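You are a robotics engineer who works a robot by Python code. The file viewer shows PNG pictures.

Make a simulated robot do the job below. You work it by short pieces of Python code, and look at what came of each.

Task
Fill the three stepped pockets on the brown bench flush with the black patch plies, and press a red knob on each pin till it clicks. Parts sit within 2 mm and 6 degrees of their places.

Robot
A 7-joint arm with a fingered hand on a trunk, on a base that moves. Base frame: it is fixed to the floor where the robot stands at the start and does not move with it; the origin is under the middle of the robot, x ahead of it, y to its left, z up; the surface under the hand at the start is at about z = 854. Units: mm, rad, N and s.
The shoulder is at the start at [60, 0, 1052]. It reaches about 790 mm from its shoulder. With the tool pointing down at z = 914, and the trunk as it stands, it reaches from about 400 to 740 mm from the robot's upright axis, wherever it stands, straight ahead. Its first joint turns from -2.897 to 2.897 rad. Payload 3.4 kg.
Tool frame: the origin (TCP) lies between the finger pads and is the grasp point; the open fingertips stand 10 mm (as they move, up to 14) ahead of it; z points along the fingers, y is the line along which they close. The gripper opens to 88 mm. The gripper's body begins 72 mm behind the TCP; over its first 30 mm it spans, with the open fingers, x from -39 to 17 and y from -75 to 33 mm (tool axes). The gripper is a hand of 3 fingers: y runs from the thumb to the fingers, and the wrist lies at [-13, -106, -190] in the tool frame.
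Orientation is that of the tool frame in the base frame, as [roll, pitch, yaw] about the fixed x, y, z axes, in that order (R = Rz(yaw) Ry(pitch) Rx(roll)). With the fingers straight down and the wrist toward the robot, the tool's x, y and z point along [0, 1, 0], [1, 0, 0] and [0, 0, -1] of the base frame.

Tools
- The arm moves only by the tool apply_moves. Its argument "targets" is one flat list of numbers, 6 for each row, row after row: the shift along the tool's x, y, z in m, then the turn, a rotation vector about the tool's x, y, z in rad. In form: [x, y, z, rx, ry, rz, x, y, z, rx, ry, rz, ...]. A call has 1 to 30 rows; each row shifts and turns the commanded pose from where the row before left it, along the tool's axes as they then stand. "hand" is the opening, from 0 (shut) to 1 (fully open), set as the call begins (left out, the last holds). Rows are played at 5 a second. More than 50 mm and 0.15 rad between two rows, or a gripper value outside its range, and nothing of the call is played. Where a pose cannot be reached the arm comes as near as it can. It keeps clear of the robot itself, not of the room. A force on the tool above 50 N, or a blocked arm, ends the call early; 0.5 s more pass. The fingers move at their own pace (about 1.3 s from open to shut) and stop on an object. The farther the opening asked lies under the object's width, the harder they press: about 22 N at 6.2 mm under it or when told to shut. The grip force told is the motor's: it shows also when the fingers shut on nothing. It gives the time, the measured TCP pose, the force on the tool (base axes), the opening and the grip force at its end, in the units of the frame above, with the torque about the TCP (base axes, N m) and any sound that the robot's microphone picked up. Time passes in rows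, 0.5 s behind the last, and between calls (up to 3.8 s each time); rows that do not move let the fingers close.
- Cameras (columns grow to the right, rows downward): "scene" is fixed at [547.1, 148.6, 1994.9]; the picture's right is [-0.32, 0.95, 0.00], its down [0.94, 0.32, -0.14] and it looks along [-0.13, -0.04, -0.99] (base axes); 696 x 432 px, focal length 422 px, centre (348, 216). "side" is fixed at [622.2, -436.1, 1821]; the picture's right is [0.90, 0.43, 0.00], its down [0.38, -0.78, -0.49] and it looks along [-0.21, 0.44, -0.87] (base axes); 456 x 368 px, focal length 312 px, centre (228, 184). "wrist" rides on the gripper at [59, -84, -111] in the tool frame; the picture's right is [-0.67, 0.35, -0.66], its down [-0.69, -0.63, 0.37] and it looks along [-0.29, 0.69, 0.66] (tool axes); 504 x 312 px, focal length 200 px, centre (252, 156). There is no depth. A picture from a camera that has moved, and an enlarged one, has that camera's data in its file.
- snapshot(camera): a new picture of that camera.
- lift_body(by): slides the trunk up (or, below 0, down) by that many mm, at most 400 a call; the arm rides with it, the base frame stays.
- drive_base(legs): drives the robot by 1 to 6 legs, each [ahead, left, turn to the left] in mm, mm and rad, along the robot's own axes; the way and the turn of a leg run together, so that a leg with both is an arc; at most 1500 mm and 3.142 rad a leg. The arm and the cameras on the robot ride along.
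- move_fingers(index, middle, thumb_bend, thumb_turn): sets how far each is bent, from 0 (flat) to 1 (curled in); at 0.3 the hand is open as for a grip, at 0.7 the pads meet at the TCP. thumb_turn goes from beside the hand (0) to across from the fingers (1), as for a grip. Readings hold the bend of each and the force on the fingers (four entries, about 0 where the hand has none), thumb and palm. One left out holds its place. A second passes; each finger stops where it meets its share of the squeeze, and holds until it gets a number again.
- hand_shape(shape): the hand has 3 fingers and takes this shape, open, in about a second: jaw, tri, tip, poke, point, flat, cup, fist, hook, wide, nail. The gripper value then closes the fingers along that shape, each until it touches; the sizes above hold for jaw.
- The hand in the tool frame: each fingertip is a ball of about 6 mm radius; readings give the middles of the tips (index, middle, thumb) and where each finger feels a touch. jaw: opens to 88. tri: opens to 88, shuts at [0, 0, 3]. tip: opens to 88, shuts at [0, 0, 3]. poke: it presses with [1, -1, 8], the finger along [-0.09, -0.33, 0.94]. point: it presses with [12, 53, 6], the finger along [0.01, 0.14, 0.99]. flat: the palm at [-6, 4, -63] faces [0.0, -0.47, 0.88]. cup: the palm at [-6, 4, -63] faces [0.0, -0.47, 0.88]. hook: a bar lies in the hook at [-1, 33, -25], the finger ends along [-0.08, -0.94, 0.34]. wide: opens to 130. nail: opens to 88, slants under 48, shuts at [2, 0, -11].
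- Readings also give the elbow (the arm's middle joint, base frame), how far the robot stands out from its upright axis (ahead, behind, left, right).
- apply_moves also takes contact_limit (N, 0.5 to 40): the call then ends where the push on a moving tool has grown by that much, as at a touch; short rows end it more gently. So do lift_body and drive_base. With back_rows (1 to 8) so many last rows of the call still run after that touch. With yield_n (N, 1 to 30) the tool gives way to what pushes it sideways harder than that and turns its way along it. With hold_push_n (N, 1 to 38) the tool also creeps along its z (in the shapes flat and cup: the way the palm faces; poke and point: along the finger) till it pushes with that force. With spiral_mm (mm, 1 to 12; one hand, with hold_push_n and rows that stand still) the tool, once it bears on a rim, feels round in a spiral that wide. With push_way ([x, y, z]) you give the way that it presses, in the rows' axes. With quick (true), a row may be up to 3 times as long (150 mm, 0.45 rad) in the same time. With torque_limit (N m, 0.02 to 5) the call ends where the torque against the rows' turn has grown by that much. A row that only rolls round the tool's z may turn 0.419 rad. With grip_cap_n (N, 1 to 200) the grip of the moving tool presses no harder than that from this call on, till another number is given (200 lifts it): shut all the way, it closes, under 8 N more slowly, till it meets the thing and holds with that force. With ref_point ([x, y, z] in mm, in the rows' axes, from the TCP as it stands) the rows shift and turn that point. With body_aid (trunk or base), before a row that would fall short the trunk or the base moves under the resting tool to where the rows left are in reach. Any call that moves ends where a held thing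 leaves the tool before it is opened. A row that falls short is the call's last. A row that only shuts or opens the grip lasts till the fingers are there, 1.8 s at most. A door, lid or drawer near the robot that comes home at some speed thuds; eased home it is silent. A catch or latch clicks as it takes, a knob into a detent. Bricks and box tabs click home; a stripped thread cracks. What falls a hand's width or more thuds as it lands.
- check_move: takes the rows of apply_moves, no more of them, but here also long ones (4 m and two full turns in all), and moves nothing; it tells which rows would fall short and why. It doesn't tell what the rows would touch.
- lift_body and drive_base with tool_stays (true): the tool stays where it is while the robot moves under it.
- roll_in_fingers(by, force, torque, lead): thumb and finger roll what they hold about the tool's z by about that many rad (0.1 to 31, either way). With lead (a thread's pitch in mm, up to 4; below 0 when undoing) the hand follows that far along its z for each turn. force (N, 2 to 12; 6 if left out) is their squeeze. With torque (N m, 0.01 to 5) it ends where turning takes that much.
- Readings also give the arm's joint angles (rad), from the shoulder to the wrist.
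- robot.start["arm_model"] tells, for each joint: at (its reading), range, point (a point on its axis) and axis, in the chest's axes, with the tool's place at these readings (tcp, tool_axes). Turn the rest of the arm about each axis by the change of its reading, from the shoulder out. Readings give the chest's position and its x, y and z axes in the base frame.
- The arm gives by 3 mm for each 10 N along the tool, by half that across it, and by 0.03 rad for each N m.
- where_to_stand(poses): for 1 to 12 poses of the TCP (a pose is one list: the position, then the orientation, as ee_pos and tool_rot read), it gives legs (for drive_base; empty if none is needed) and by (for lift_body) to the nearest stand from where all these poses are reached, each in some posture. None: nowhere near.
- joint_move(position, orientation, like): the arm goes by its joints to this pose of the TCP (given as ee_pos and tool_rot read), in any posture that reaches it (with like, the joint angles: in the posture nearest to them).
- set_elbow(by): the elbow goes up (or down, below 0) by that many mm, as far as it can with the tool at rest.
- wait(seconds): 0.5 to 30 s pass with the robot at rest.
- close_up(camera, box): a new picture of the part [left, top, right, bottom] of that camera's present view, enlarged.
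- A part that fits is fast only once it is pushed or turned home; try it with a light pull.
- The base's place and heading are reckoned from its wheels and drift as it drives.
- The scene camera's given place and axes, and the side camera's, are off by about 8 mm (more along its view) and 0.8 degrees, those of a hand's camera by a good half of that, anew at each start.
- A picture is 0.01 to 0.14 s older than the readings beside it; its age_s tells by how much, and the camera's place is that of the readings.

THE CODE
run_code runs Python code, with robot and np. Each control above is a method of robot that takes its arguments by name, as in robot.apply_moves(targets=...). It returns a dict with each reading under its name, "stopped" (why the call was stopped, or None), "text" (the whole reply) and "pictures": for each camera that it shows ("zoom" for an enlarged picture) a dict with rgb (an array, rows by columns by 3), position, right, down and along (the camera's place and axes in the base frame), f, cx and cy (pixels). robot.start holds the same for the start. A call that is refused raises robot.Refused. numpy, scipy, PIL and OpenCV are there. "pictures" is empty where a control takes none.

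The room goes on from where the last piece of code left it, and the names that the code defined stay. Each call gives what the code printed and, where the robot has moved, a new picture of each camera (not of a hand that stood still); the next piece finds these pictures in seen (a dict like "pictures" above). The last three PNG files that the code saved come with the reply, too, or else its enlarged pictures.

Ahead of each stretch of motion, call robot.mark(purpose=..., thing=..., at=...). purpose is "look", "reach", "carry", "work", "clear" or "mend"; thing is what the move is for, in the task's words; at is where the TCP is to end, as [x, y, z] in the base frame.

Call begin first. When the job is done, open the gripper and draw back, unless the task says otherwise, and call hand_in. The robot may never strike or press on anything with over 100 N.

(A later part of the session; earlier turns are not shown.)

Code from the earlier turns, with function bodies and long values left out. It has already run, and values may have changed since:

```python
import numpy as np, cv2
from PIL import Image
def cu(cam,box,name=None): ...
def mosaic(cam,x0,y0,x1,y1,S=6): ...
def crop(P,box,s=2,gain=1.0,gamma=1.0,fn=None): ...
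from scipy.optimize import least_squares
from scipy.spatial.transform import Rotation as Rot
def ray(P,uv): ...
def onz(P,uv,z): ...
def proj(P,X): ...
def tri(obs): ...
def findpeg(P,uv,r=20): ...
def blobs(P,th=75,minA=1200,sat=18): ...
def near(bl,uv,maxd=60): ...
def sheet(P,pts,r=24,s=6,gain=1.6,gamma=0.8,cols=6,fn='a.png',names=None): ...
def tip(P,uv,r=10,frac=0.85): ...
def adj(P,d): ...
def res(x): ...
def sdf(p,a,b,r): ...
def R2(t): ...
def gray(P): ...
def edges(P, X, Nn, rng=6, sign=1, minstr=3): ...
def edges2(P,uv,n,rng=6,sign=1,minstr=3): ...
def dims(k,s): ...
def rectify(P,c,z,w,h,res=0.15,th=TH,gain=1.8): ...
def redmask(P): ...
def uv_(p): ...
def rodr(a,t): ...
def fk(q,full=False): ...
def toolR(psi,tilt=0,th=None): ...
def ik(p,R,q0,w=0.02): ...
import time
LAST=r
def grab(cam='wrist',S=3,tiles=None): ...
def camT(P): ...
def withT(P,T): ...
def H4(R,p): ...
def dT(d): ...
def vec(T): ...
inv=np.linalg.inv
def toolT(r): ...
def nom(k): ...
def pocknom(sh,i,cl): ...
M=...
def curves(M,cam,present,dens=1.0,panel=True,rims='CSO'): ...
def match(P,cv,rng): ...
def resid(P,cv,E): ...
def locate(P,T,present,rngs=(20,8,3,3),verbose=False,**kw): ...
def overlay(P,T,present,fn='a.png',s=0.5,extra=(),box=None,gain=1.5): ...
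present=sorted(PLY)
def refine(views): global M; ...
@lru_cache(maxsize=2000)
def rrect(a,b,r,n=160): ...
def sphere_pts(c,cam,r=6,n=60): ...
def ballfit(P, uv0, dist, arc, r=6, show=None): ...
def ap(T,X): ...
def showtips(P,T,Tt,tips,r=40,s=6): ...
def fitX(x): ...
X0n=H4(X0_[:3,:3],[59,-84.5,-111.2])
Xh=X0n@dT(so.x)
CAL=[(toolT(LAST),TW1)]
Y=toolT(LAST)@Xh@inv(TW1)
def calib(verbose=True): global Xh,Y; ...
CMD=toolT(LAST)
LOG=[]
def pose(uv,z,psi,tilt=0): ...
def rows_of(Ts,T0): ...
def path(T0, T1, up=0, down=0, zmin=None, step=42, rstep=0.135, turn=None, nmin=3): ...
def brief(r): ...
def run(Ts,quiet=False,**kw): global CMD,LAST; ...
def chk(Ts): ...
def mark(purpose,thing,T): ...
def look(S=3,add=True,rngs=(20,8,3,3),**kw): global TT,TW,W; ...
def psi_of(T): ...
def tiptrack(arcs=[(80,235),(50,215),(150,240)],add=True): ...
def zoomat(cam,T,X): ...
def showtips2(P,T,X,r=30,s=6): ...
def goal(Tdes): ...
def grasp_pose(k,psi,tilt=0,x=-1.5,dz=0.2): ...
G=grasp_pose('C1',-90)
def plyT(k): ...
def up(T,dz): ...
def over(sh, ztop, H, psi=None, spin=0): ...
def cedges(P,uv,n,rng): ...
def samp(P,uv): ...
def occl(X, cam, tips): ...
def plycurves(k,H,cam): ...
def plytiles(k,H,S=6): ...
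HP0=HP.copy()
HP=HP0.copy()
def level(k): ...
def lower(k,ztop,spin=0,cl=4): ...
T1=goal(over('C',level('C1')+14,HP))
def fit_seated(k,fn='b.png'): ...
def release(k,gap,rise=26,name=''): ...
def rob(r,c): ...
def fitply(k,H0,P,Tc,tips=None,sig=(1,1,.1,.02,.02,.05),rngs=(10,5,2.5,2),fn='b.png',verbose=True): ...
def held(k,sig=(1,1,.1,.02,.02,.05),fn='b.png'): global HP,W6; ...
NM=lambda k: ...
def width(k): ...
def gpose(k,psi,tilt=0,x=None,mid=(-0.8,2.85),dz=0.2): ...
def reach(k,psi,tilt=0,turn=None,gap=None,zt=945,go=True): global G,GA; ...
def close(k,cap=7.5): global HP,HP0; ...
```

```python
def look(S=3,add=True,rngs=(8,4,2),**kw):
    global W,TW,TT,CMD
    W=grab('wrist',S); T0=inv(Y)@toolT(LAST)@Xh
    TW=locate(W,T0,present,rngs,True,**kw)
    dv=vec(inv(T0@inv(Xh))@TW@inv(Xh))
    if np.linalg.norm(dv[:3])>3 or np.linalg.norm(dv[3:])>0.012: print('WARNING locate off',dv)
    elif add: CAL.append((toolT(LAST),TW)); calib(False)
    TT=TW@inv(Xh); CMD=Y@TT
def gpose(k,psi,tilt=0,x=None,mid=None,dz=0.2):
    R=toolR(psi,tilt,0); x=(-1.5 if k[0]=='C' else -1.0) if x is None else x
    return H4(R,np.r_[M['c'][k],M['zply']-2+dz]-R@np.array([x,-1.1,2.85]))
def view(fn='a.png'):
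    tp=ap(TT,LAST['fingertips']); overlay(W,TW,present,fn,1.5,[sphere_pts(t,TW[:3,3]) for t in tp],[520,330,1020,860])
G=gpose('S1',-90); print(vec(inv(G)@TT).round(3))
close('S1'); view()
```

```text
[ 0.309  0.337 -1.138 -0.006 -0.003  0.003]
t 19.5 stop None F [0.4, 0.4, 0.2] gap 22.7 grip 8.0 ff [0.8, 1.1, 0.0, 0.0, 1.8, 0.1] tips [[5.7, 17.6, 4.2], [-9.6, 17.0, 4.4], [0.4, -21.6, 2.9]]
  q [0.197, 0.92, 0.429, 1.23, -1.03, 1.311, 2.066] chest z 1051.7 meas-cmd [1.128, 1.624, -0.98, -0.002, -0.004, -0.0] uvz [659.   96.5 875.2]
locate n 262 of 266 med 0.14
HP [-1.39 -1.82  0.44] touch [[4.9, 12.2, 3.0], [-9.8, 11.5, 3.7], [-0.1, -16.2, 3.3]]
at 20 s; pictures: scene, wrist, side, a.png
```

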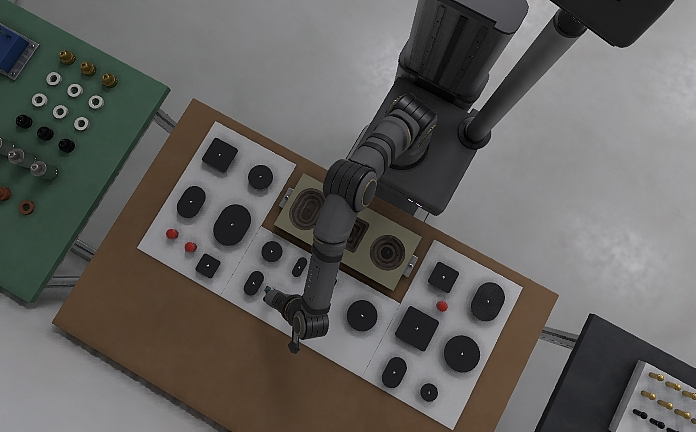

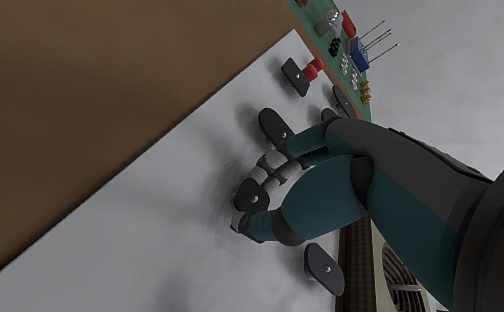

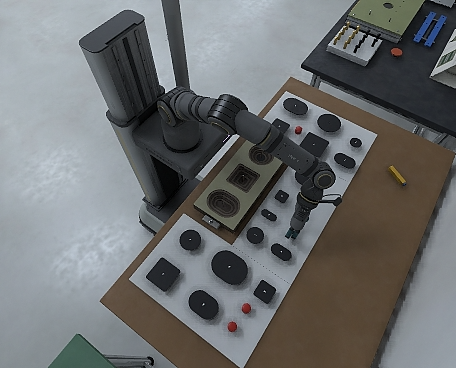

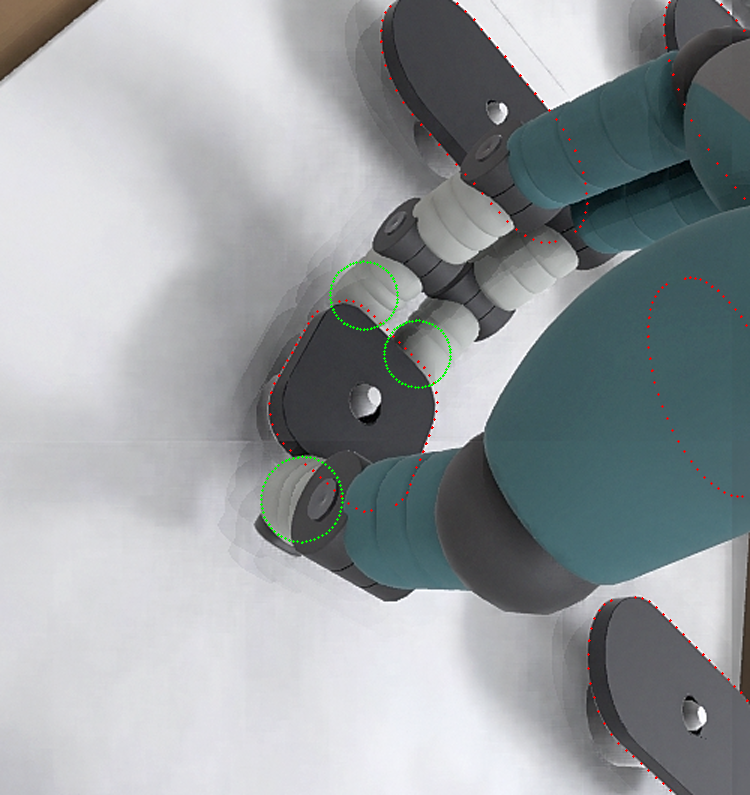

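```python
r=robot.wait(seconds=0.5); LAST=r; brief(r); print(r.get('touch'))
print(robot.snapshot(camera='wrist').keys())
look(3,add=False); held('S1')
```

```text
t 20.0 stop None F [0.2, 0.4, -0.4] gap 23.3 grip 7.4 ff [5.0, 2.7, 0.1, 0.1, 7.7, 0.0] tips [[5.5, 17.2, 2.5], [-9.5, 17.6, 3.5], [0.3, -19.4, 2.7]]
  q [0.197, 0.92, 0.429, 1.23, -1.03, 1.311, 2.066] chest z 1051.7 meas-cmd [0.472, 0.022, -0.005, 0.0, -0.001, 0.001] uvz [659.   96.6 875. ]
[[4.8, 13.8, 3.5], [-7.8, 12.9, 3.3], [0.2, -15.2, 1.9]]
dict_keys(['stopped', 'text', 'taken', 'pictures'])
locate n 263 of 271 med 0.15
ply n [109, 63, 37] inl 178 shift [-0.222 -1.303 -0.015  0.02  -0.015 -0.   ] edge 0.11
ply in table: off pin [240.04 -66.18] top z 874.18 yaw -0.03 tilt [-0.83 -1.17] touch [[4.8, 13.8, 3.5], [-7.8, 12.9, 3.3], [0.2, -15.2, 1.9]]
at 20 s; pictures: scene, wrist, side, b.png
```

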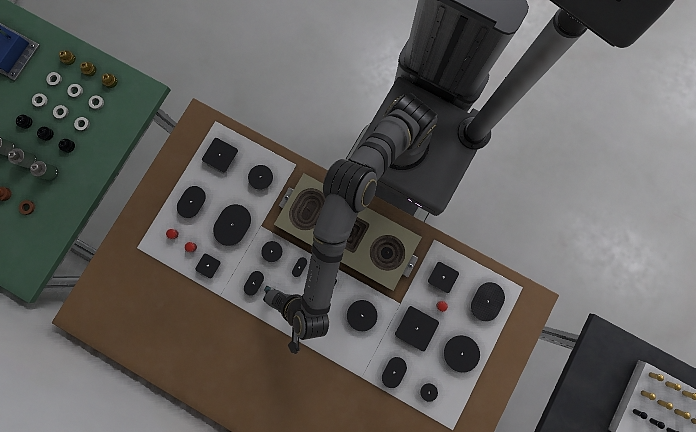

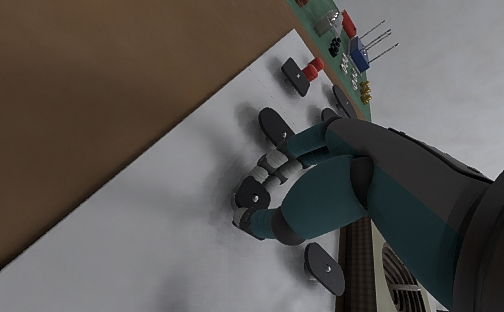

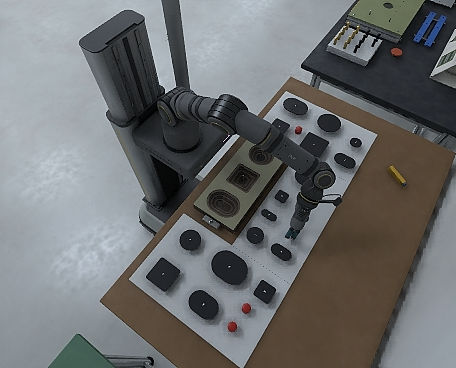

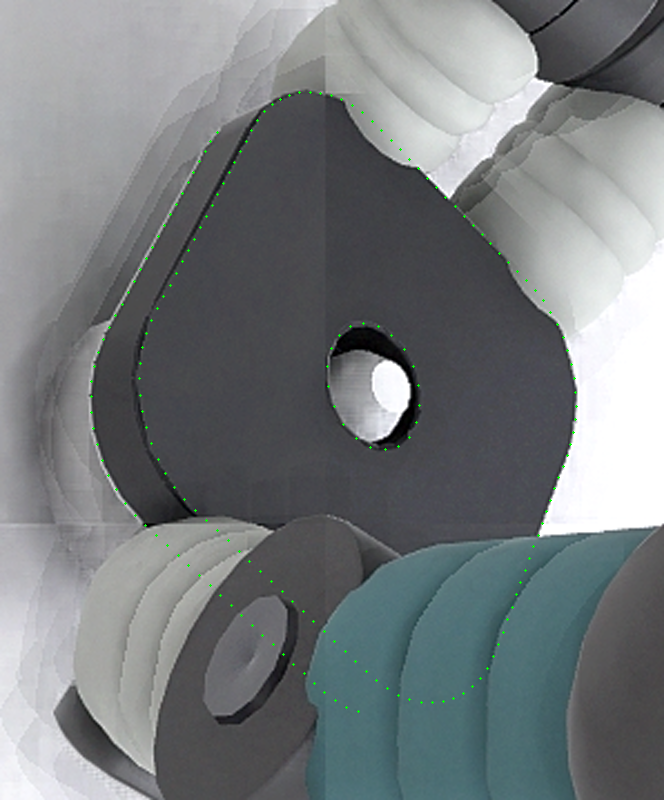

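```python
def flat(H):
    # the held ply's pose with its small tilt taken out
    R=H[:3,:3]; z=R[:,2]; zt=np.array([0,0,-1.]); ax=np.cross(z,zt); return H4(Rot.from_rotvec(ax).as_matrix()@R,H[:3,3])
def carry(k,spin=0,zt=945,turn=None,keep_tilt=False):
    global SPIN
    SPIN=np.radians(spin)
    if k in present: present.remove(k)
    T1=Y@over(k[0],911.5,HP if keep_tilt else flat(HP),spin=SPIN)
    Ts=[up(CMD,5),up(CMD,14)]; Ts+=path(Ts[-1],T1,up=zt-889,down=zt-912,turn=turn)
    c=chk(Ts)
    if 'every row is in reach' not in c['text']: print(np.array([(inv(Y)@T)[:3,3] for T in Ts]).round()); return False
    mark('carry',NM(k),T1); run(Ts)
    look(3); held(k,sig=(1,1,.4,.02,.02,.05))
    return not LAST['stopped']
carry('S1')
```

```text
11 rows: every row is in reach
fingertips at the last pose, as now bent (base frame): [[440.0, 78.0, 907.0], [426.0, 79.0, 907.0], [440.0, 114.0, 908.0]]
t 23.5 stop None F [-0.6, 0.7, 0.1] gap 22.8 grip 8.1 ff [4.6, 2.8, 0.1, 0.1, 7.4, 0.0] tips [[5.5, 17.2, 2.5], [-9.2, 17.1, 4.1], [-1.4, -18.9, 2.0]]
  q [0.25, 0.07, 0.609, 2.356, -0.728, 1.107, 2.379] chest z 1051.4 meas-cmd [-0.363, -1.735, 0.141, 0.004, 0.001, 0.002] uvz [418.  164.7 911.8]
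locate n 614 of 621 med 0.13
ply n [110, 65, 31] inl 170 shift [-0.706  0.291 -0.078  0.001 -0.014  0.012] edge 0.36
ply in table: off pin [-1.9   2.07] top z 911.72 yaw 0.61 tilt [-1.66 -1.21] touch [[5.1, 12.9, 2.8], [-7.7, 12.4, 3.9], [-1.4, -14.6, 1.2]]
at 23 s; pictures: scene, wrist, side, b.png
```

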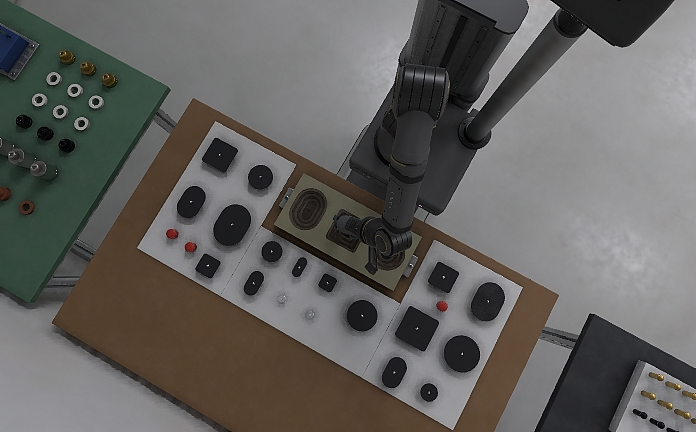

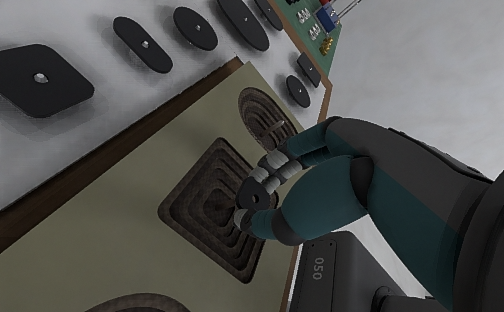

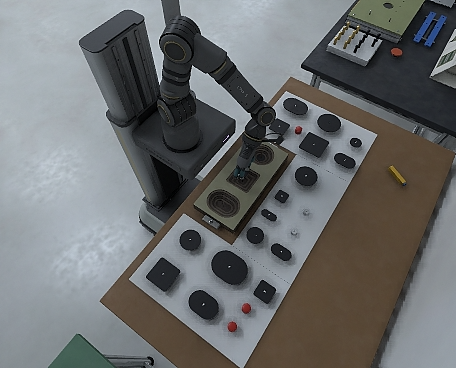

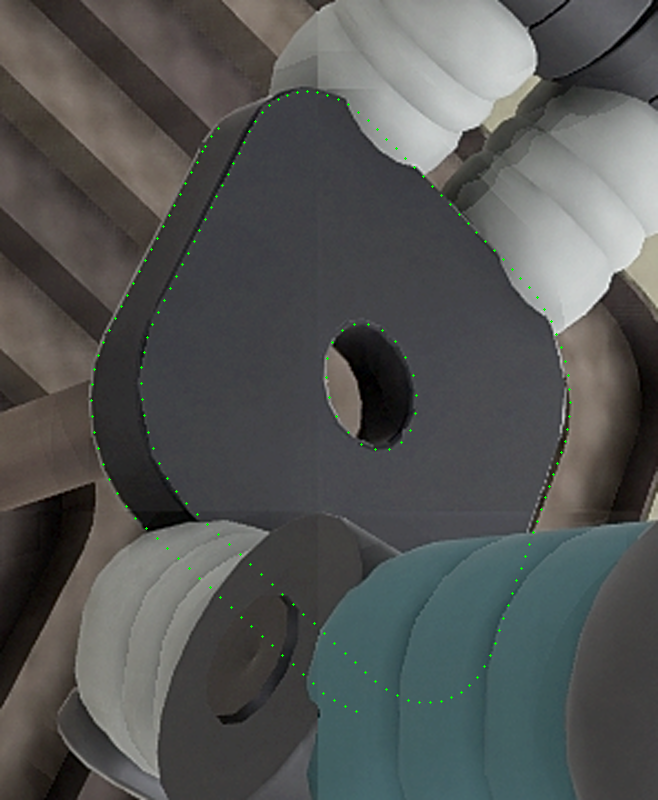

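```python
def lower(k,ztop=None,cl=4):
    i=int(k[1]); ztop=ztop or level(k)+(13.5 if i<5 else 12.5 if i==5 else 8.6)
    H=flat(HP)
    Ta=goal(over(k[0],907.5,H,spin=SPIN)); Tb=goal(over(k[0],ztop,H,spin=SPIN))
    n=int(np.ceil(np.linalg.norm(Ta[:3,3]-Tb[:3,3])/5))
    Ts=[Ta]+[up(Tb,(Ta[2,3]-Tb[2,3])*(1-(i+1)/n)) for i in range(n)]
    mark('carry',NM(k),Tb); run(Ts,contact_limit=cl)
    look(3); held(k,sig=(1,1,.4,.02,.02,.05)); print('tips z above ply level',(ap(TT,LAST['fingertips'])[:,2]-level(k)).round(1))
lower('S1')
```

```text
t 25.4 stop None F [-1.6, 1.1, 0.5] gap 22.8 grip 7.3 ff [4.1, 3.1, 0.0, 0.1, 7.8, 0.0] tips [[5.5, 17.2, 2.5], [-9.2, 17.1, 4.1], [-1.4, -18.9, 2.0]]
  q [0.222, 0.206, 0.583, 2.361, -0.848, 1.066, 2.531] chest z 1051.4 meas-cmd [0.454, 0.276, -0.719, -0.004, 0.006, -0.002] uvz [419.6 162.4 879.2]
locate n 509 of 513 med 0.13
ply n [102, 60, 24] inl 159 shift [-0.68   0.072  0.179  0.005 -0.006  0.004] edge 0.76
ply in table: off pin [-0.05 -0.63] top z 878.54 yaw 0.28 tilt [-2.36 -1.  ] touch [[4.7, 13.6, 3.1], [-9.6, 13.4, 4.1], [-1.1, -14.9, 2.3]]
tips z above ply level [12.1 10.5 12.4]
at 25 s; pictures: scene, wrist, side, b.png
```

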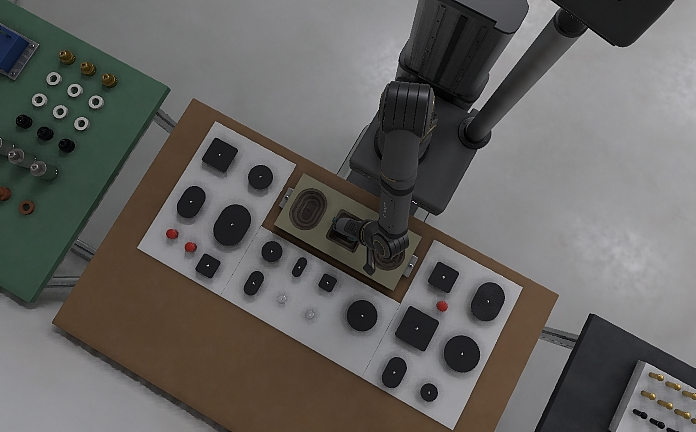

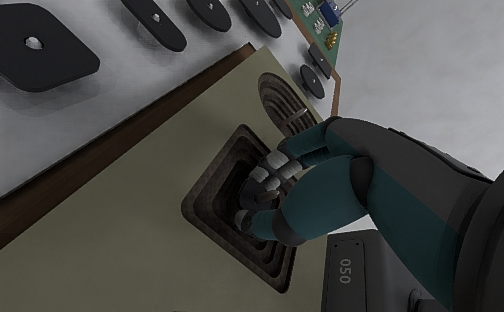

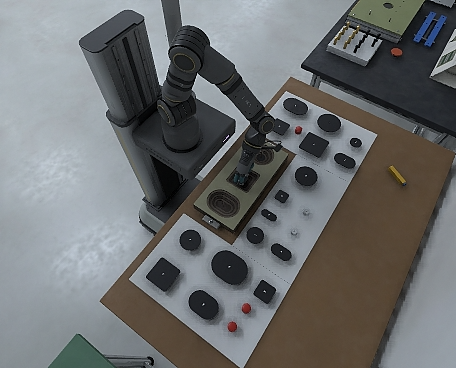

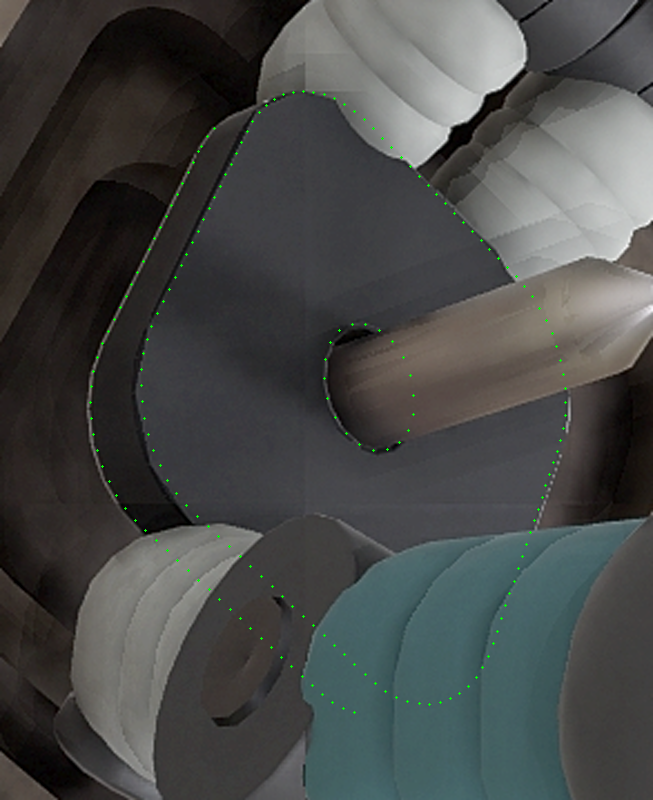

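```python
def fit_seated(k,fn='b.png',spin=0):
    H0=H4(Rot.from_rotvec([0,0,spin]).as_matrix(),np.r_[M['c']['P'+k[0]],level(k)])
    Hs=inv(TT)@H0; P=grab('wrist',6,plytiles(k,Hs)); Q=withT(P,TW)
    p,n=rrect(*nom(k),160); X=ap(H0,np.c_[p,0*p[:,0]]); uv=proj(Q,X)
    lo=np.maximum(uv.min(0)-60,0).astype(int); hi=np.minimum(uv.max(0)+60,P['rgb'].shape[1::-1]).astype(int)
    s=min(2.5,850/(hi-lo).max()); im=crop(P,[*lo,*hi],s,2.2,0.8).copy()
    for u,v in (uv[::4]-lo+.5)*s-.5: cv2.circle(im,(int(round(u)),int(round(v))),1,(0,255,0),-1)
    Image.fromarray(im).save(fn)
def release(k,gap=None,rise=26):
    gap=gap or width(k)+2.5
    T1=up(CMD,rise); mark('clear',NM(k),T1)
    run([CMD,CMD,CMD,CMD,up(CMD,rise*0.35),T1],hand=gap/GMAX)
    look(3); fit_seated(k)
GMAX=88
release('S1')
```

```text
t 27.9 stop None F [-0.8, -0.5, 0.3] gap 29.9 grip 0.1 ff [0.0, 0.0, 0.0, 0.0, 0.0, 0.1] tips [[4.9, 21.3, 2.9], [-9.2, 21.6, 3.1], [-1.3, -22.3, 2.8]]
  q [0.237, 0.113, 0.592, 2.349, -0.768, 1.101, 2.426] chest z 1051.4 meas-cmd [2.743, 0.725, 0.265, 0.0, -0.0, -0.001] uvz [422.5 161.3 904.7]
locate n 582 of 596 med 0.12
at 28 s; pictures: scene, wrist, side, b.png
```

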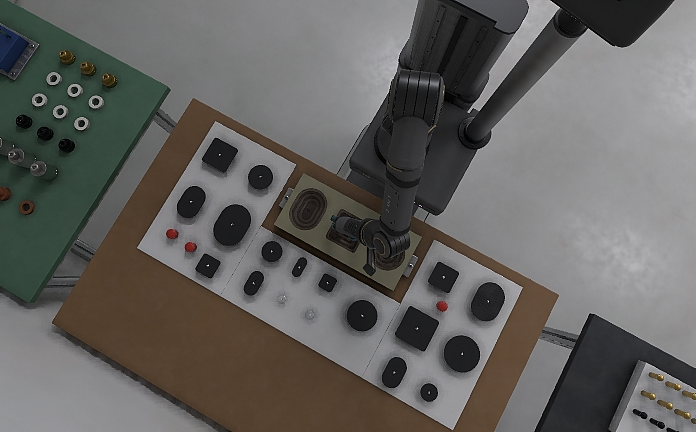

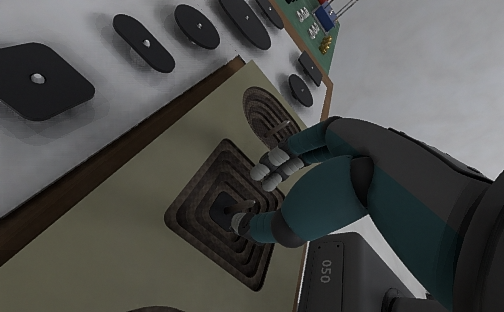

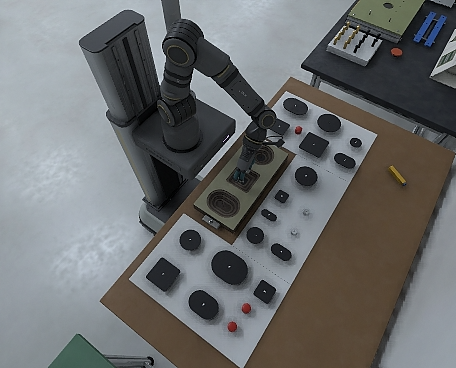

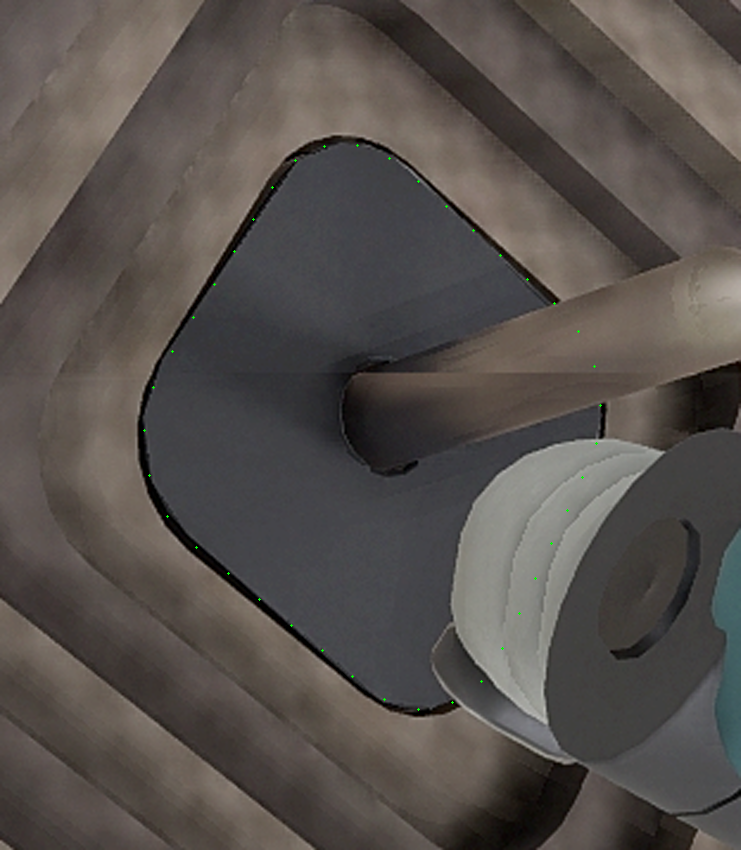

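```python
import re,ast
def cmd_tips(row):
    t=robot.check_move(targets=[float(v) for v in row])['text']
    m=re.search(r'base frame\): (\[\[.*\]\])',t); return np.array(ast.literal_eval(m.group(1))) if m else t
def probe(n=5):
    tp=np.array(LAST['fingertips']); R=CMD[:3,:3]; est=[]
    for i in range(n):
        d=np.ones(3)*(i+0.5)/n
        c=cmd_tips(np.r_[R.T@d*1e-3,0,0,0]); est.append((c-d-tp@R.T).mean(0))
    return np.mean(est,0)
t0=time.time(); p=probe(); print(time.time()-t0)
print('internal',(inv(Y)@np.r_[p,1])[:3].round(2),'reading',(inv(Y)@toolT(LAST))[:3,3].round(2),'camera',TT[:3,3].round(2),'my cmd',(inv(Y)@LOG[-1][1])[:3,3].round(2),'given cam',(inv(Y)@camT(W)@inv(X0n))[:3,3].round(2))
print(np.array([vec(inv(Tb)@Y@Tc@inv(Xh)) for Tb,Tc in CAL]).round(4))
```

```text
0.6559844017028809
internal [420.06 162.48 904.21] reading [422.41 161.42 904.66] camera [420.84 161.97 904.23] my cmd [419.67 162.16 904.91] given cam [421.97 162.   903.36]
[[-8.0300e-02 -7.6300e-02 -1.0027e+00 -3.0000e-04 -3.0000e-03  1.7000e-03]
 [ 5.0320e-01  5.5410e-01  5.4250e-01 -2.0000e-04 -1.0000e-03 -2.4000e-03]
 [ 3.8600e-02 -1.4250e-01 -5.9540e-01  3.0000e-04  1.3000e-03  2.0000e-04]
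 [ 7.4780e-01 -5.4880e-01 -4.9480e-01  7.0000e-04  1.9000e-03  1.1000e-03]
 [-9.8860e-01 -1.1200e-02 -1.3960e-01  4.0000e-04  4.0000e-04 -1.1000e-03]
 [ 1.8590e-01  5.7980e-01  9.1990e-01  1.0000e-04 -8.0000e-04 -1.2000e-03]
 [ 2.6340e-01 -4.4480e-01  7.1920e-01 -9.0000e-04  8.0000e-04 -2.0000e-04]
 [-6.7020e-01  4.2200e-02 -4.2530e-01 -3.0000e-04 -7.0000e-04 -1.2000e-03]
 [ 2.8740e-01  4.2130e-01  7.4200e-02 -4.0000e-04  0.0000e+00  1.2000e-03]
 [-1.5715e+00 -5.3930e-01  4.2050e-01 -1.0000e-04 -0.0000e+00  1.8000e-03]]
at 28 s; pictures: scene, wrist, side
```

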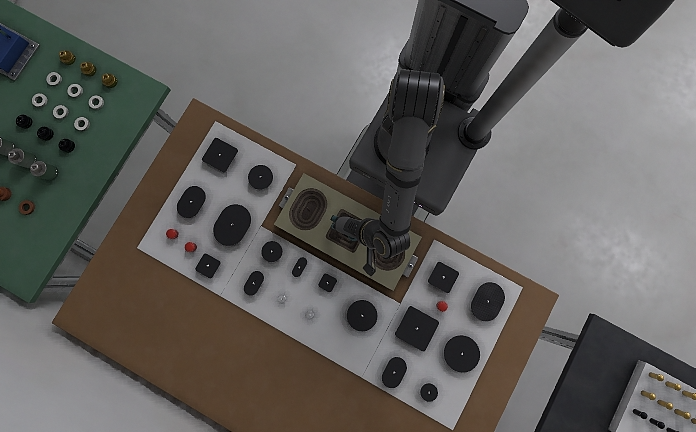

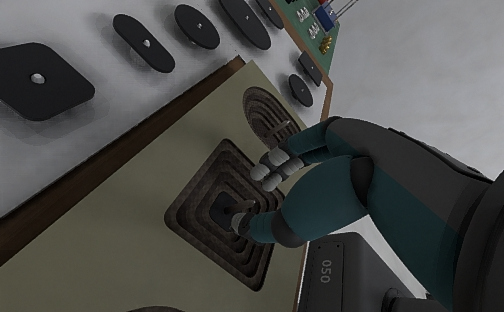

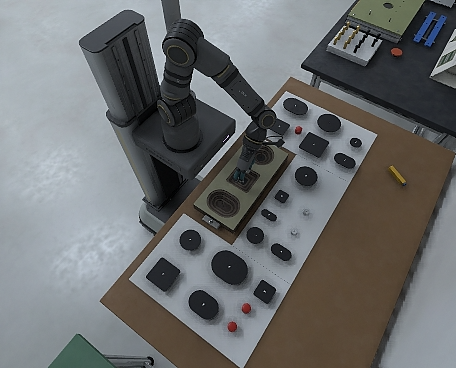

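```python
def look(S=3,add=True,rngs=(10,4,2),alpha=0.5,**kw):
    global W,TW,TT,CMD
    W=grab('wrist',S); T0=inv(Y)@toolT(LAST)@Xh
    TW=locate(W,T0,present,rngs,True,**kw)
    dv=vec(inv(T0@inv(Xh))@TW@inv(Xh))
    if np.linalg.norm(dv[:3])>3.2 or np.linalg.norm(dv[3:])>0.012: print('WARNING locate off',dv)
    elif add: CAL.append((toolT(LAST),TW)); calib(False)
    TT=TW@inv(Xh); e=vec(inv(CMD)@Y@TT); print('  seen-cmd',e.round(3)); CMD=CMD@dT(e*alpha)
CMD=Y@TT; CMD[:3,3]-=(Y[:3,:3]@[0.6,-0.3,0])
def close(k,cap=7.5,fix=True):
    global HP,HP0
    T1=goal(G); d=vec(inv(CMD)@T1)
    if not fix or (np.abs(d[:3])<[1.2,0.8,0.6]).all(): Ts=[CMD]
    else:
        T1=CMD@dT(np.r_[d[:3],0,0,0]); Ts=[T1]*6
    run(Ts,hand=0,grip_cap_n=cap)
    if sum(LAST['finger forces'])<cap*1.2: run([CMD]*2)
    look(3,add=False,alpha=0)
    HP=inv(TT)@plyT(k); HP0=HP.copy(); print('HP',HP[:3,3].round(2),'touch',LAST.get('touch'))
def lower(k,ztop=None,cl=4):
    i=int(k[1]); ztop=ztop or level(k)+(13.5 if i<5 else 12.5 if i==5 else 8.6)
    H=flat(HP)
    Ta=Y@over(k[0],907.5,H,spin=SPIN); Tb=Y@over(k[0],ztop,H,spin=SPIN)
    n=int(np.ceil(np.linalg.norm(Ta[:3,3]-Tb[:3,3])/5))
    Ts=[Ta]+[up(Tb,(Ta[2,3]-Tb[2,3])*(1-(i+1)/n)) for i in range(n)]
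    mark('carry',NM(k),Tb); run(Ts,contact_limit=cl)
    look(3,alpha=0); held(k,sig=(1,1,.4,.02,.02,.05)); print('tips z above ply level',(ap(TT,LAST['fingertips'])[:,2]-level(k)).round(1))
def ok_to_close(): d=vec(inv(G)@TT); return np.linalg.norm(d[:3])<3 and not LAST['stopped']
if reach('O1',-90) and ok_to_close():
    close('O1'); held('O1',sig=(1,1,.4,.02,.02,.05))
```

```text
10 rows: every row is in reach
fingertips at the last pose, as now bent (base frame): [[571.0, -15.0, 870.0], [557.0, -14.0, 870.0], [572.0, 28.0, 870.0]]
t 30.9 stop None F [-0.2, 0.8, 0.0] gap 37.2 grip 0.1 ff [0.1, 0.0, 0.1, 0.0, 0.0, 0.0] tips [[5.4, 25.2, 2.3], [-9.4, 25.4, 3.9], [0.2, -25.1, 3.5]]
  q [0.316, 0.613, 0.48, 1.784, -1.031, 1.171, 2.272] chest z 1051.7 meas-cmd [-1.478, 0.605, -0.024, 0.0, -0.005, 0.005] uvz [561.5  96.8 875.6]
locate n 378 of 380 med 0.16
  seen-cmd [-2.36e-01 -1.90e-02  1.11e+00 -1.00e-03 -5.00e-03  6.00e-03]
off grasp [-1.250e-01 -6.700e-02  1.295e+00 -1.000e-03 -5.000e-03  5.000e-03] tips z [872.  870.4 870.8]
t 32.2 stop None F [1.3, -0.5, 0.8] gap 21.8 grip 7.6 ff [4.6, 2.3, 0.0, 0.0, 6.8, 0.1] tips [[4.5, 16.9, 2.5], [-10.2, 17.1, 3.1], [0.5, -16.7, 2.0]]
  q [0.316, 0.609, 0.48, 1.782, -1.028, 1.173, 2.269] chest z 1051.7 meas-cmd [-1.0, -0.235, 0.119, 0.001, -0.002, 0.002] uvz [562.1  97.6 876. ]
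locate n 354 of 361 med 0.16
  seen-cmd [ 0.11   0.166  0.156 -0.    -0.003  0.003]
HP [-1.22 -1.27  1.46] touch [[4.6, 13.2, 2.9], [-10.5, 12.7, 3.1], [0.2, -13.6, 2.8]]
ply n [105, 50, 37] inl 160 shift [ 0.095 -1.143 -0.038  0.02   0.009 -0.015] edge 0.62
ply in table: off pin [145.23  53.83] top z 874.48 yaw -0.85 tilt [ 0.49 -1.17] touch [[4.6, 13.2, 2.9], [-10.5, 12.7, 3.1], [0.2, -13.6, 2.8]]
at 32 s; pictures: scene, wrist, side, b.png
```

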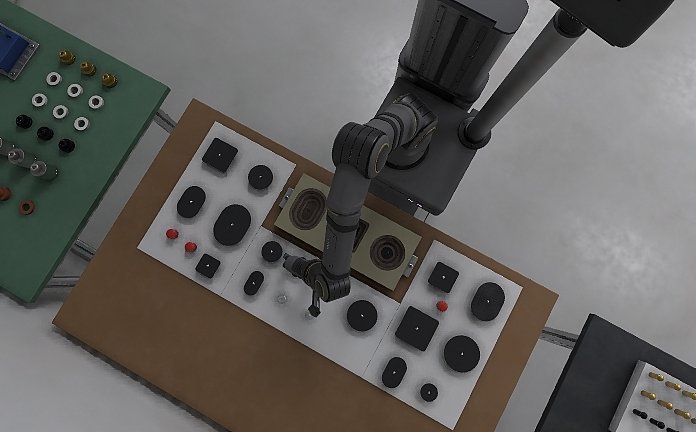

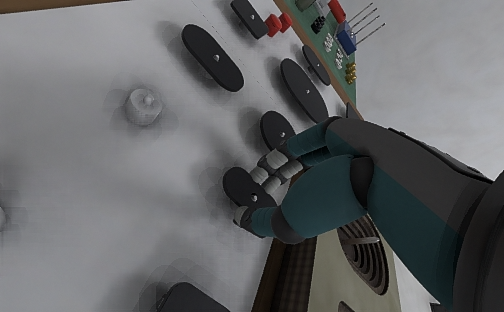

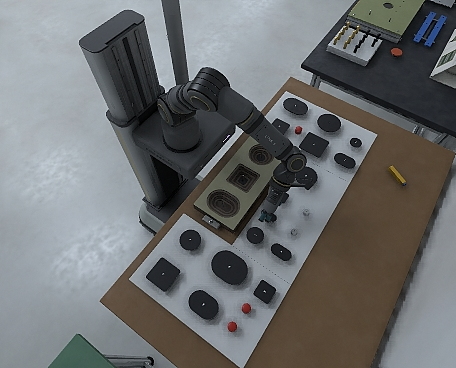

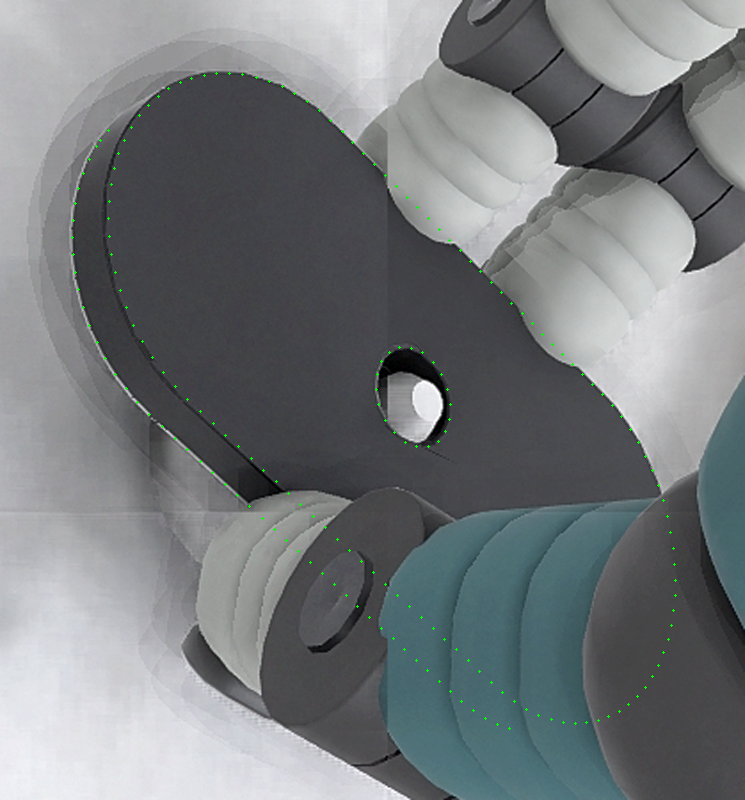

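```python
def gpose(k,psi,tilt=0,x=None,mid=None,dz=0.2):
    R=toolR(psi,tilt,0); x=(-1.5 if k[0]=='C' else -1.0) if x is None else x
    return H4(R,np.r_[M['c'][k],M['zply']-2+dz]-R@np.array([x,-0.5,2.85]))
def aligned(k):
    T=TT@HP; return np.linalg.norm(T[:2,3]-M['c']['P'+k[0]])<4 and np.degrees(np.linalg.norm(T[:2,2]))<4 and abs(T[2,3]-911.5)<3
if carry('O1') and aligned('O1'): lower('O1')
```

```text
9 rows: every row is in reach
fingertips at the last pose, as now bent (base frame): [[420.0, -42.0, 908.0], [405.0, -40.0, 908.0], [420.0, -8.0, 909.0]]
t 35.2 stop None F [-0.4, -0.8, 0.4] gap 21.2 grip 7.4 ff [4.6, 2.3, 0.1, 0.0, 6.9, 0.0] tips [[4.5, 16.9, 2.5], [-10.2, 17.1, 3.1], [0.5, -16.7, 2.0]]
  q [0.529, 0.014, 0.442, 2.409, -0.901, 0.88, 2.117] chest z 1051.7 meas-cmd [0.163, 0.407, -0.01, -0.002, -0.002, 0.006] uvz [418.1  43.  913. ]
locate n 415 of 416 med 0.16
  seen-cmd [-0.346  0.296  0.039 -0.001 -0.003  0.005]
ply n [108, 50, 33] inl 141 shift [ 0.113  0.015 -0.096 -0.001  0.005 -0.004] edge 0.29
ply in table: off pin [-0.35 -0.17] top z 911.39 yaw -0.54 tilt [ 0.62 -1.08] touch [[4.2, 12.7, 2.3], [-9.7, 13.5, 2.8], [0.5, -13.5, 2.7]]
t 37.1 stop None F [0.7, -0.1, 0.2] gap 20.9 grip 7.5 ff [4.4, 2.3, 0.1, 0.1, 7.5, 0.0] tips [[5.2, 15.9, 2.6], [-10.2, 17.1, 3.1], [0.3, -17.3, 3.4]]
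  q [0.513, 0.131, 0.428, 2.429, -1.044, 0.834, 2.279] chest z 1051.7 meas-cmd [0.14, 1.506, -0.341, 0.001, -0.001, 0.002] uvz [418.   41.9 879.8]
locate n 315 of 318 med 0.14
  seen-cmd [-3.48e-01  1.03e+00 -5.25e-01 -2.00e-03 -3.00e-03  1.00e-03]
ply n [111, 51, 25] inl 170 shift [ 0.125  0.32   0.264 -0.005 -0.008  0.01 ] edge 0.71
ply in table: off pin [-0.33 -0.59] top z 878.77 yaw 0.52 tilt [ 0.18 -0.76] touch [[4.8, 13.0, 3.0], [-9.1, 12.8, 2.0], [0.0, -12.5, 2.6]]
tips z above ply level [13.1 12.6 12.3]
at 37 s; pictures: scene, wrist, side, b.png
```

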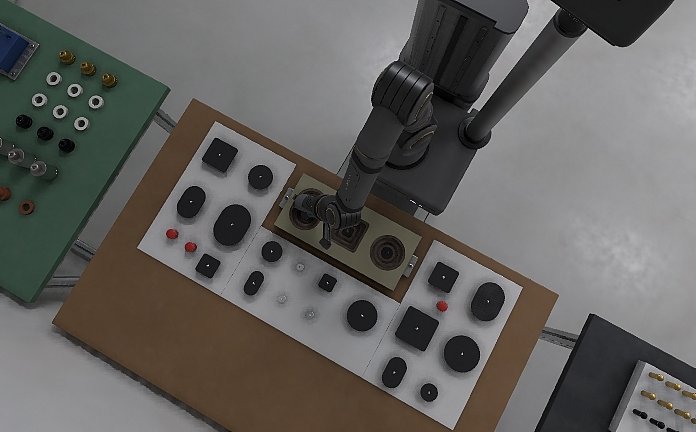

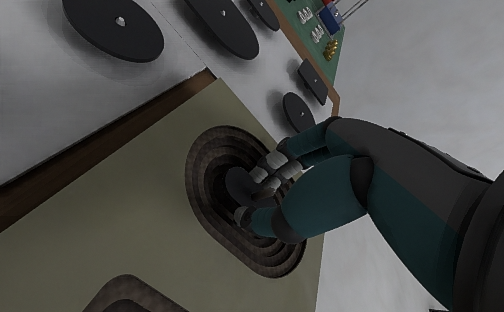

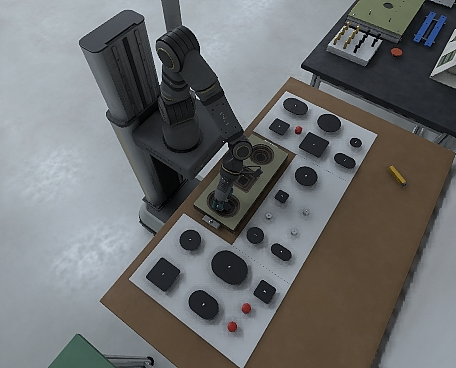

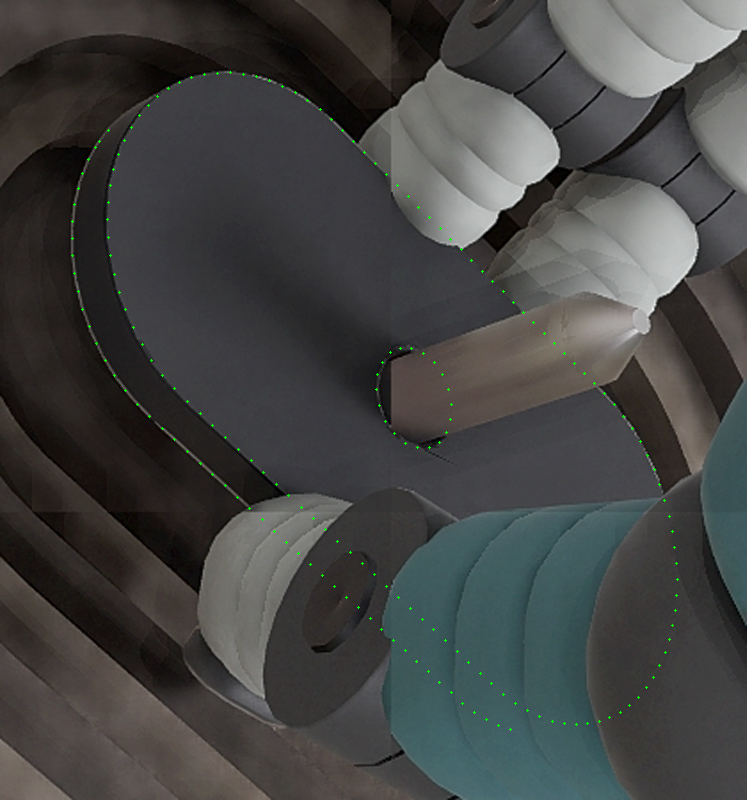

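```python
def fit_seated(k,fn='b.png',spin=0):
    global PSE
    H0=H4(Rot.from_rotvec([0,0,spin]).as_matrix(),np.r_[M['c']['P'+k[0]],level(k)])
    Hs=inv(TT)@H0; P=grab('wrist',6,plytiles(k,Hs)); Q=withT(P,TW); PSE=Q
    a,b,_=nom(k); res=max(a,b+0.)/700+0.02
    im=rectify(Q,M['c']['P'+k[0]],level(k),b+14,a+14,res,0,2.2).copy()
    p,n=rrect(*nom(k),60)
    for u,v in p: cv2.circle(im,(int(round((v+b/2+7)/res)),int(round((u+a/2+7)/res))),1,(0,255,0),-1)
    Image.fromarray(im).save(fn)
release('O1')
```

```text
t 39.5 stop None F [0.4, 0.3, 0.0] gap 26.1 grip 0.1 ff [0.0, 0.0, 0.1, 0.0, 0.0, 0.0] tips [[5.3, 19.6, 3.7], [-10.5, 19.5, 3.2], [-1.4, -21.0, 3.5]]
  q [0.52, 0.037, 0.433, 2.419, -0.935, 0.86, 2.15] chest z 1051.7 meas-cmd [-1.163, 0.888, 0.659, 0.001, -0.001, 0.002] uvz [416.6  42.6 904.9]
locate n 401 of 402 med 0.16
  seen-cmd [-0.63   0.915  0.266 -0.001 -0.002  0.001]
at 39 s; pictures: scene, wrist, side, b.png
```

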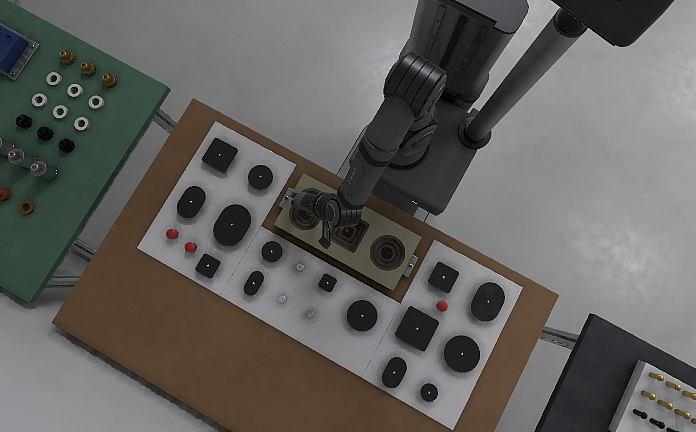

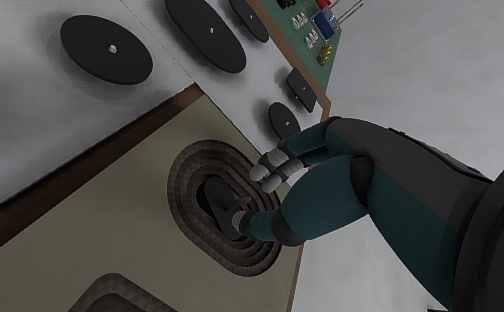

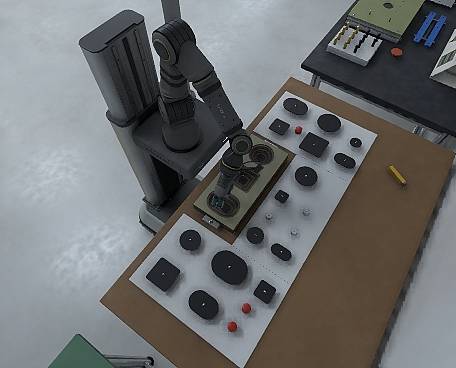

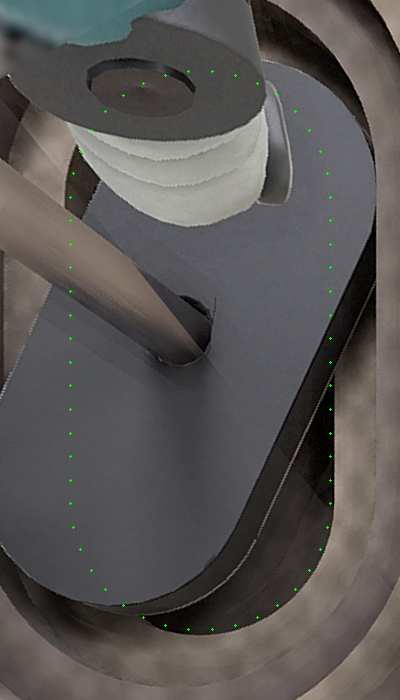

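```python
H0=H4(Rot.from_rotvec([0,0,np.radians(-24)]).as_matrix(),np.r_[M['c']['PO'],868.4])
W6=grab('wrist',6,{(i,j) for i in (2,3) for j in (2,3,4)})
Hn=fitply('O1',inv(TT)@H0,W6,Xh,np.array(LAST['fingertips']),sig=(.4,.4,1,.04,.04,.1))
T=TT@Hn; print(T[:3,3]-np.r_[M['c']['PO'],0],np.degrees(np.arctan2(T[1,0],T[0,0])),np.degrees(T[:2,2]))
Wk=W; W=W6; tiptrack(arcs=[(80,235),(50,215),(150,260)],add=False); W=Wk
tp=np.array(LAST['fingertips']); overlay(W6,Xh,[],'a.png',2,[sphere_pts(t,Xh[:3,3]) for t in tp],[1330,900,1800,1460])
for t,c,r in LOG: print(t,r['finger_gap'],r['bend'],r['fingertips'],r['finger forces'])
```

```text
ply n [176, 74, 26] inl 229 shift [-0.209  0.126  0.128  0.002 -0.012 -0.008] edge 0.36
[-1.39812117e-01  2.00069916e-01  8.68527567e+02] -24.437523881147744 [-0.66066005  0.14950739]
ball 0 [-0.21  0.01 -0.12] 5.65 0.045
ball 1 [0.71 0.43 0.06] 5.79 0.058
ball 2 [-0.33 -0.67  0.2 ] 6.0 0.084
5.5 46.3 [0.49, 0.49, 0.49, 1.0] [[5.1, 28.6, 3.4], [-9.0, 29.1, 2.9], [0.1, -30.2, 2.2]] [0.0, 0.0, 0.1, 0.1, 0.0, 0.1]
6.8 46.3 [0.49, 0.49, 0.49, 1.0] [[5.1, 28.6, 3.4], [-9.0, 29.1, 2.9], [0.1, -30.2, 2.2]] [0.0, 0.0, 0.1, 0.0, 0.0, 0.0]
8.2 26.7 [0.6, 0.59, 0.57, 1.0] [[6.2, 17.6, 3.3], [-8.8, 17.9, 2.9], [0.2, -21.1, 2.3]] [4.0, 1.6, 0.0, 0.1, 5.6, 0.1]
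11.2 25.4 [0.6, 0.6, 0.57, 1.0] [[5.1, 16.9, 3.6], [-9.8, 18.1, 2.8], [0.2, -21.1, 2.3]] [4.7, 2.4, 0.0, 0.0, 7.0, 0.0]
13.2 25.6 [0.6, 0.59, 0.57, 1.0] [[5.1, 16.9, 3.6], [-8.8, 17.4, 2.8], [0.2, -21.1, 2.3]] [4.6, 2.7, 0.1, 0.1, 7.2, 0.0]
15.4 33.1 [0.55, 0.55, 0.55, 1.0] [[4.8, 22.7, 3.2], [-7.9, 23.3, 2.7], [-0.9, -24.3, 3.3]] [0.0, 0.0, 0.1, 0.0, 0.0, 0.0]
18.5 40.2 [0.51, 0.51, 0.52, 1.0] [[5.1, 26.5, 3.2], [-9.1, 27.0, 3.6], [-0.5, -26.8, 4.4]] [0.0, 0.0, 0.0, 0.0, 0.1, 0.0]
19.5 22.7 [0.6, 0.6, 0.58, 1.0] [[5.7, 17.6, 4.2], [-9.6, 17.0, 4.4], [0.4, -21.6, 2.9]] [0.8, 1.1, 0.0, 0.0, 1.8, 0.1]
23.5 22.8 [0.6, 0.59, 0.6, 1.0] [[5.5, 17.2, 2.5], [-9.2, 17.1, 4.1], [-1.4, -18.9, 2.0]] [4.6, 2.8, 0.1, 0.1, 7.4, 0.0]
25.4 22.8 [0.61, 0.6, 0.6, 1.0] [[5.5, 17.2, 2.5], [-9.2, 17.1, 4.1], [-1.4, -18.9, 2.0]] [4.1, 3.1, 0.0, 0.1, 7.8, 0.0]
27.9 29.9 [0.56, 0.56, 0.56, 1.0] [[4.9, 21.3, 2.9], [-9.2, 21.6, 3.1], [-1.3, -22.3, 2.8]] [0.0, 0.0, 0.0, 0.0, 0.0, 0.1]
30.9 37.2 [0.53, 0.52, 0.53, 1.0] [[5.4, 25.2, 2.3], [-9.4, 25.4, 3.9], [0.2, -25.1, 3.5]] [0.1, 0.0, 0.1, 0.0, 0.0, 0.0]
32.2 21.8 [0.6, 0.6, 0.6, 1.0] [[4.5, 16.9, 2.5], [-10.2, 17.1, 3.1], [0.5, -16.7, 2.0]] [4.6, 2.3, 0.0, 0.0, 6.8, 0.1]
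35.2 21.2 [0.6, 0.6, 0.6, 1.0] [[4.5, 16.9, 2.5], [-10.2, 17.1, 3.1], [0.5, -16.7, 2.0]] [4.6, 2.3, 0.1, 0.0, 6.9, 0.0]
37.1 20.9 [0.6, 0.6, 0.6, 1.0] [[5.2, 15.9, 2.6], [-10.2, 17.1, 3.1], [0.3, -17.3, 3.4]] [4.4, 2.3, 0.1, 0.1, 7.5, 0.0]
39.5 26.1 [0.57, 0.57, 0.58, 1.0] [[5.3, 19.6, 3.7], [-10.5, 19.5, 3.2], [-1.4, -21.0, 3.5]] [0.0, 0.0, 0.1, 0.0, 0.0, 0.0]
at 39 s; pictures: b.png, a.png
```

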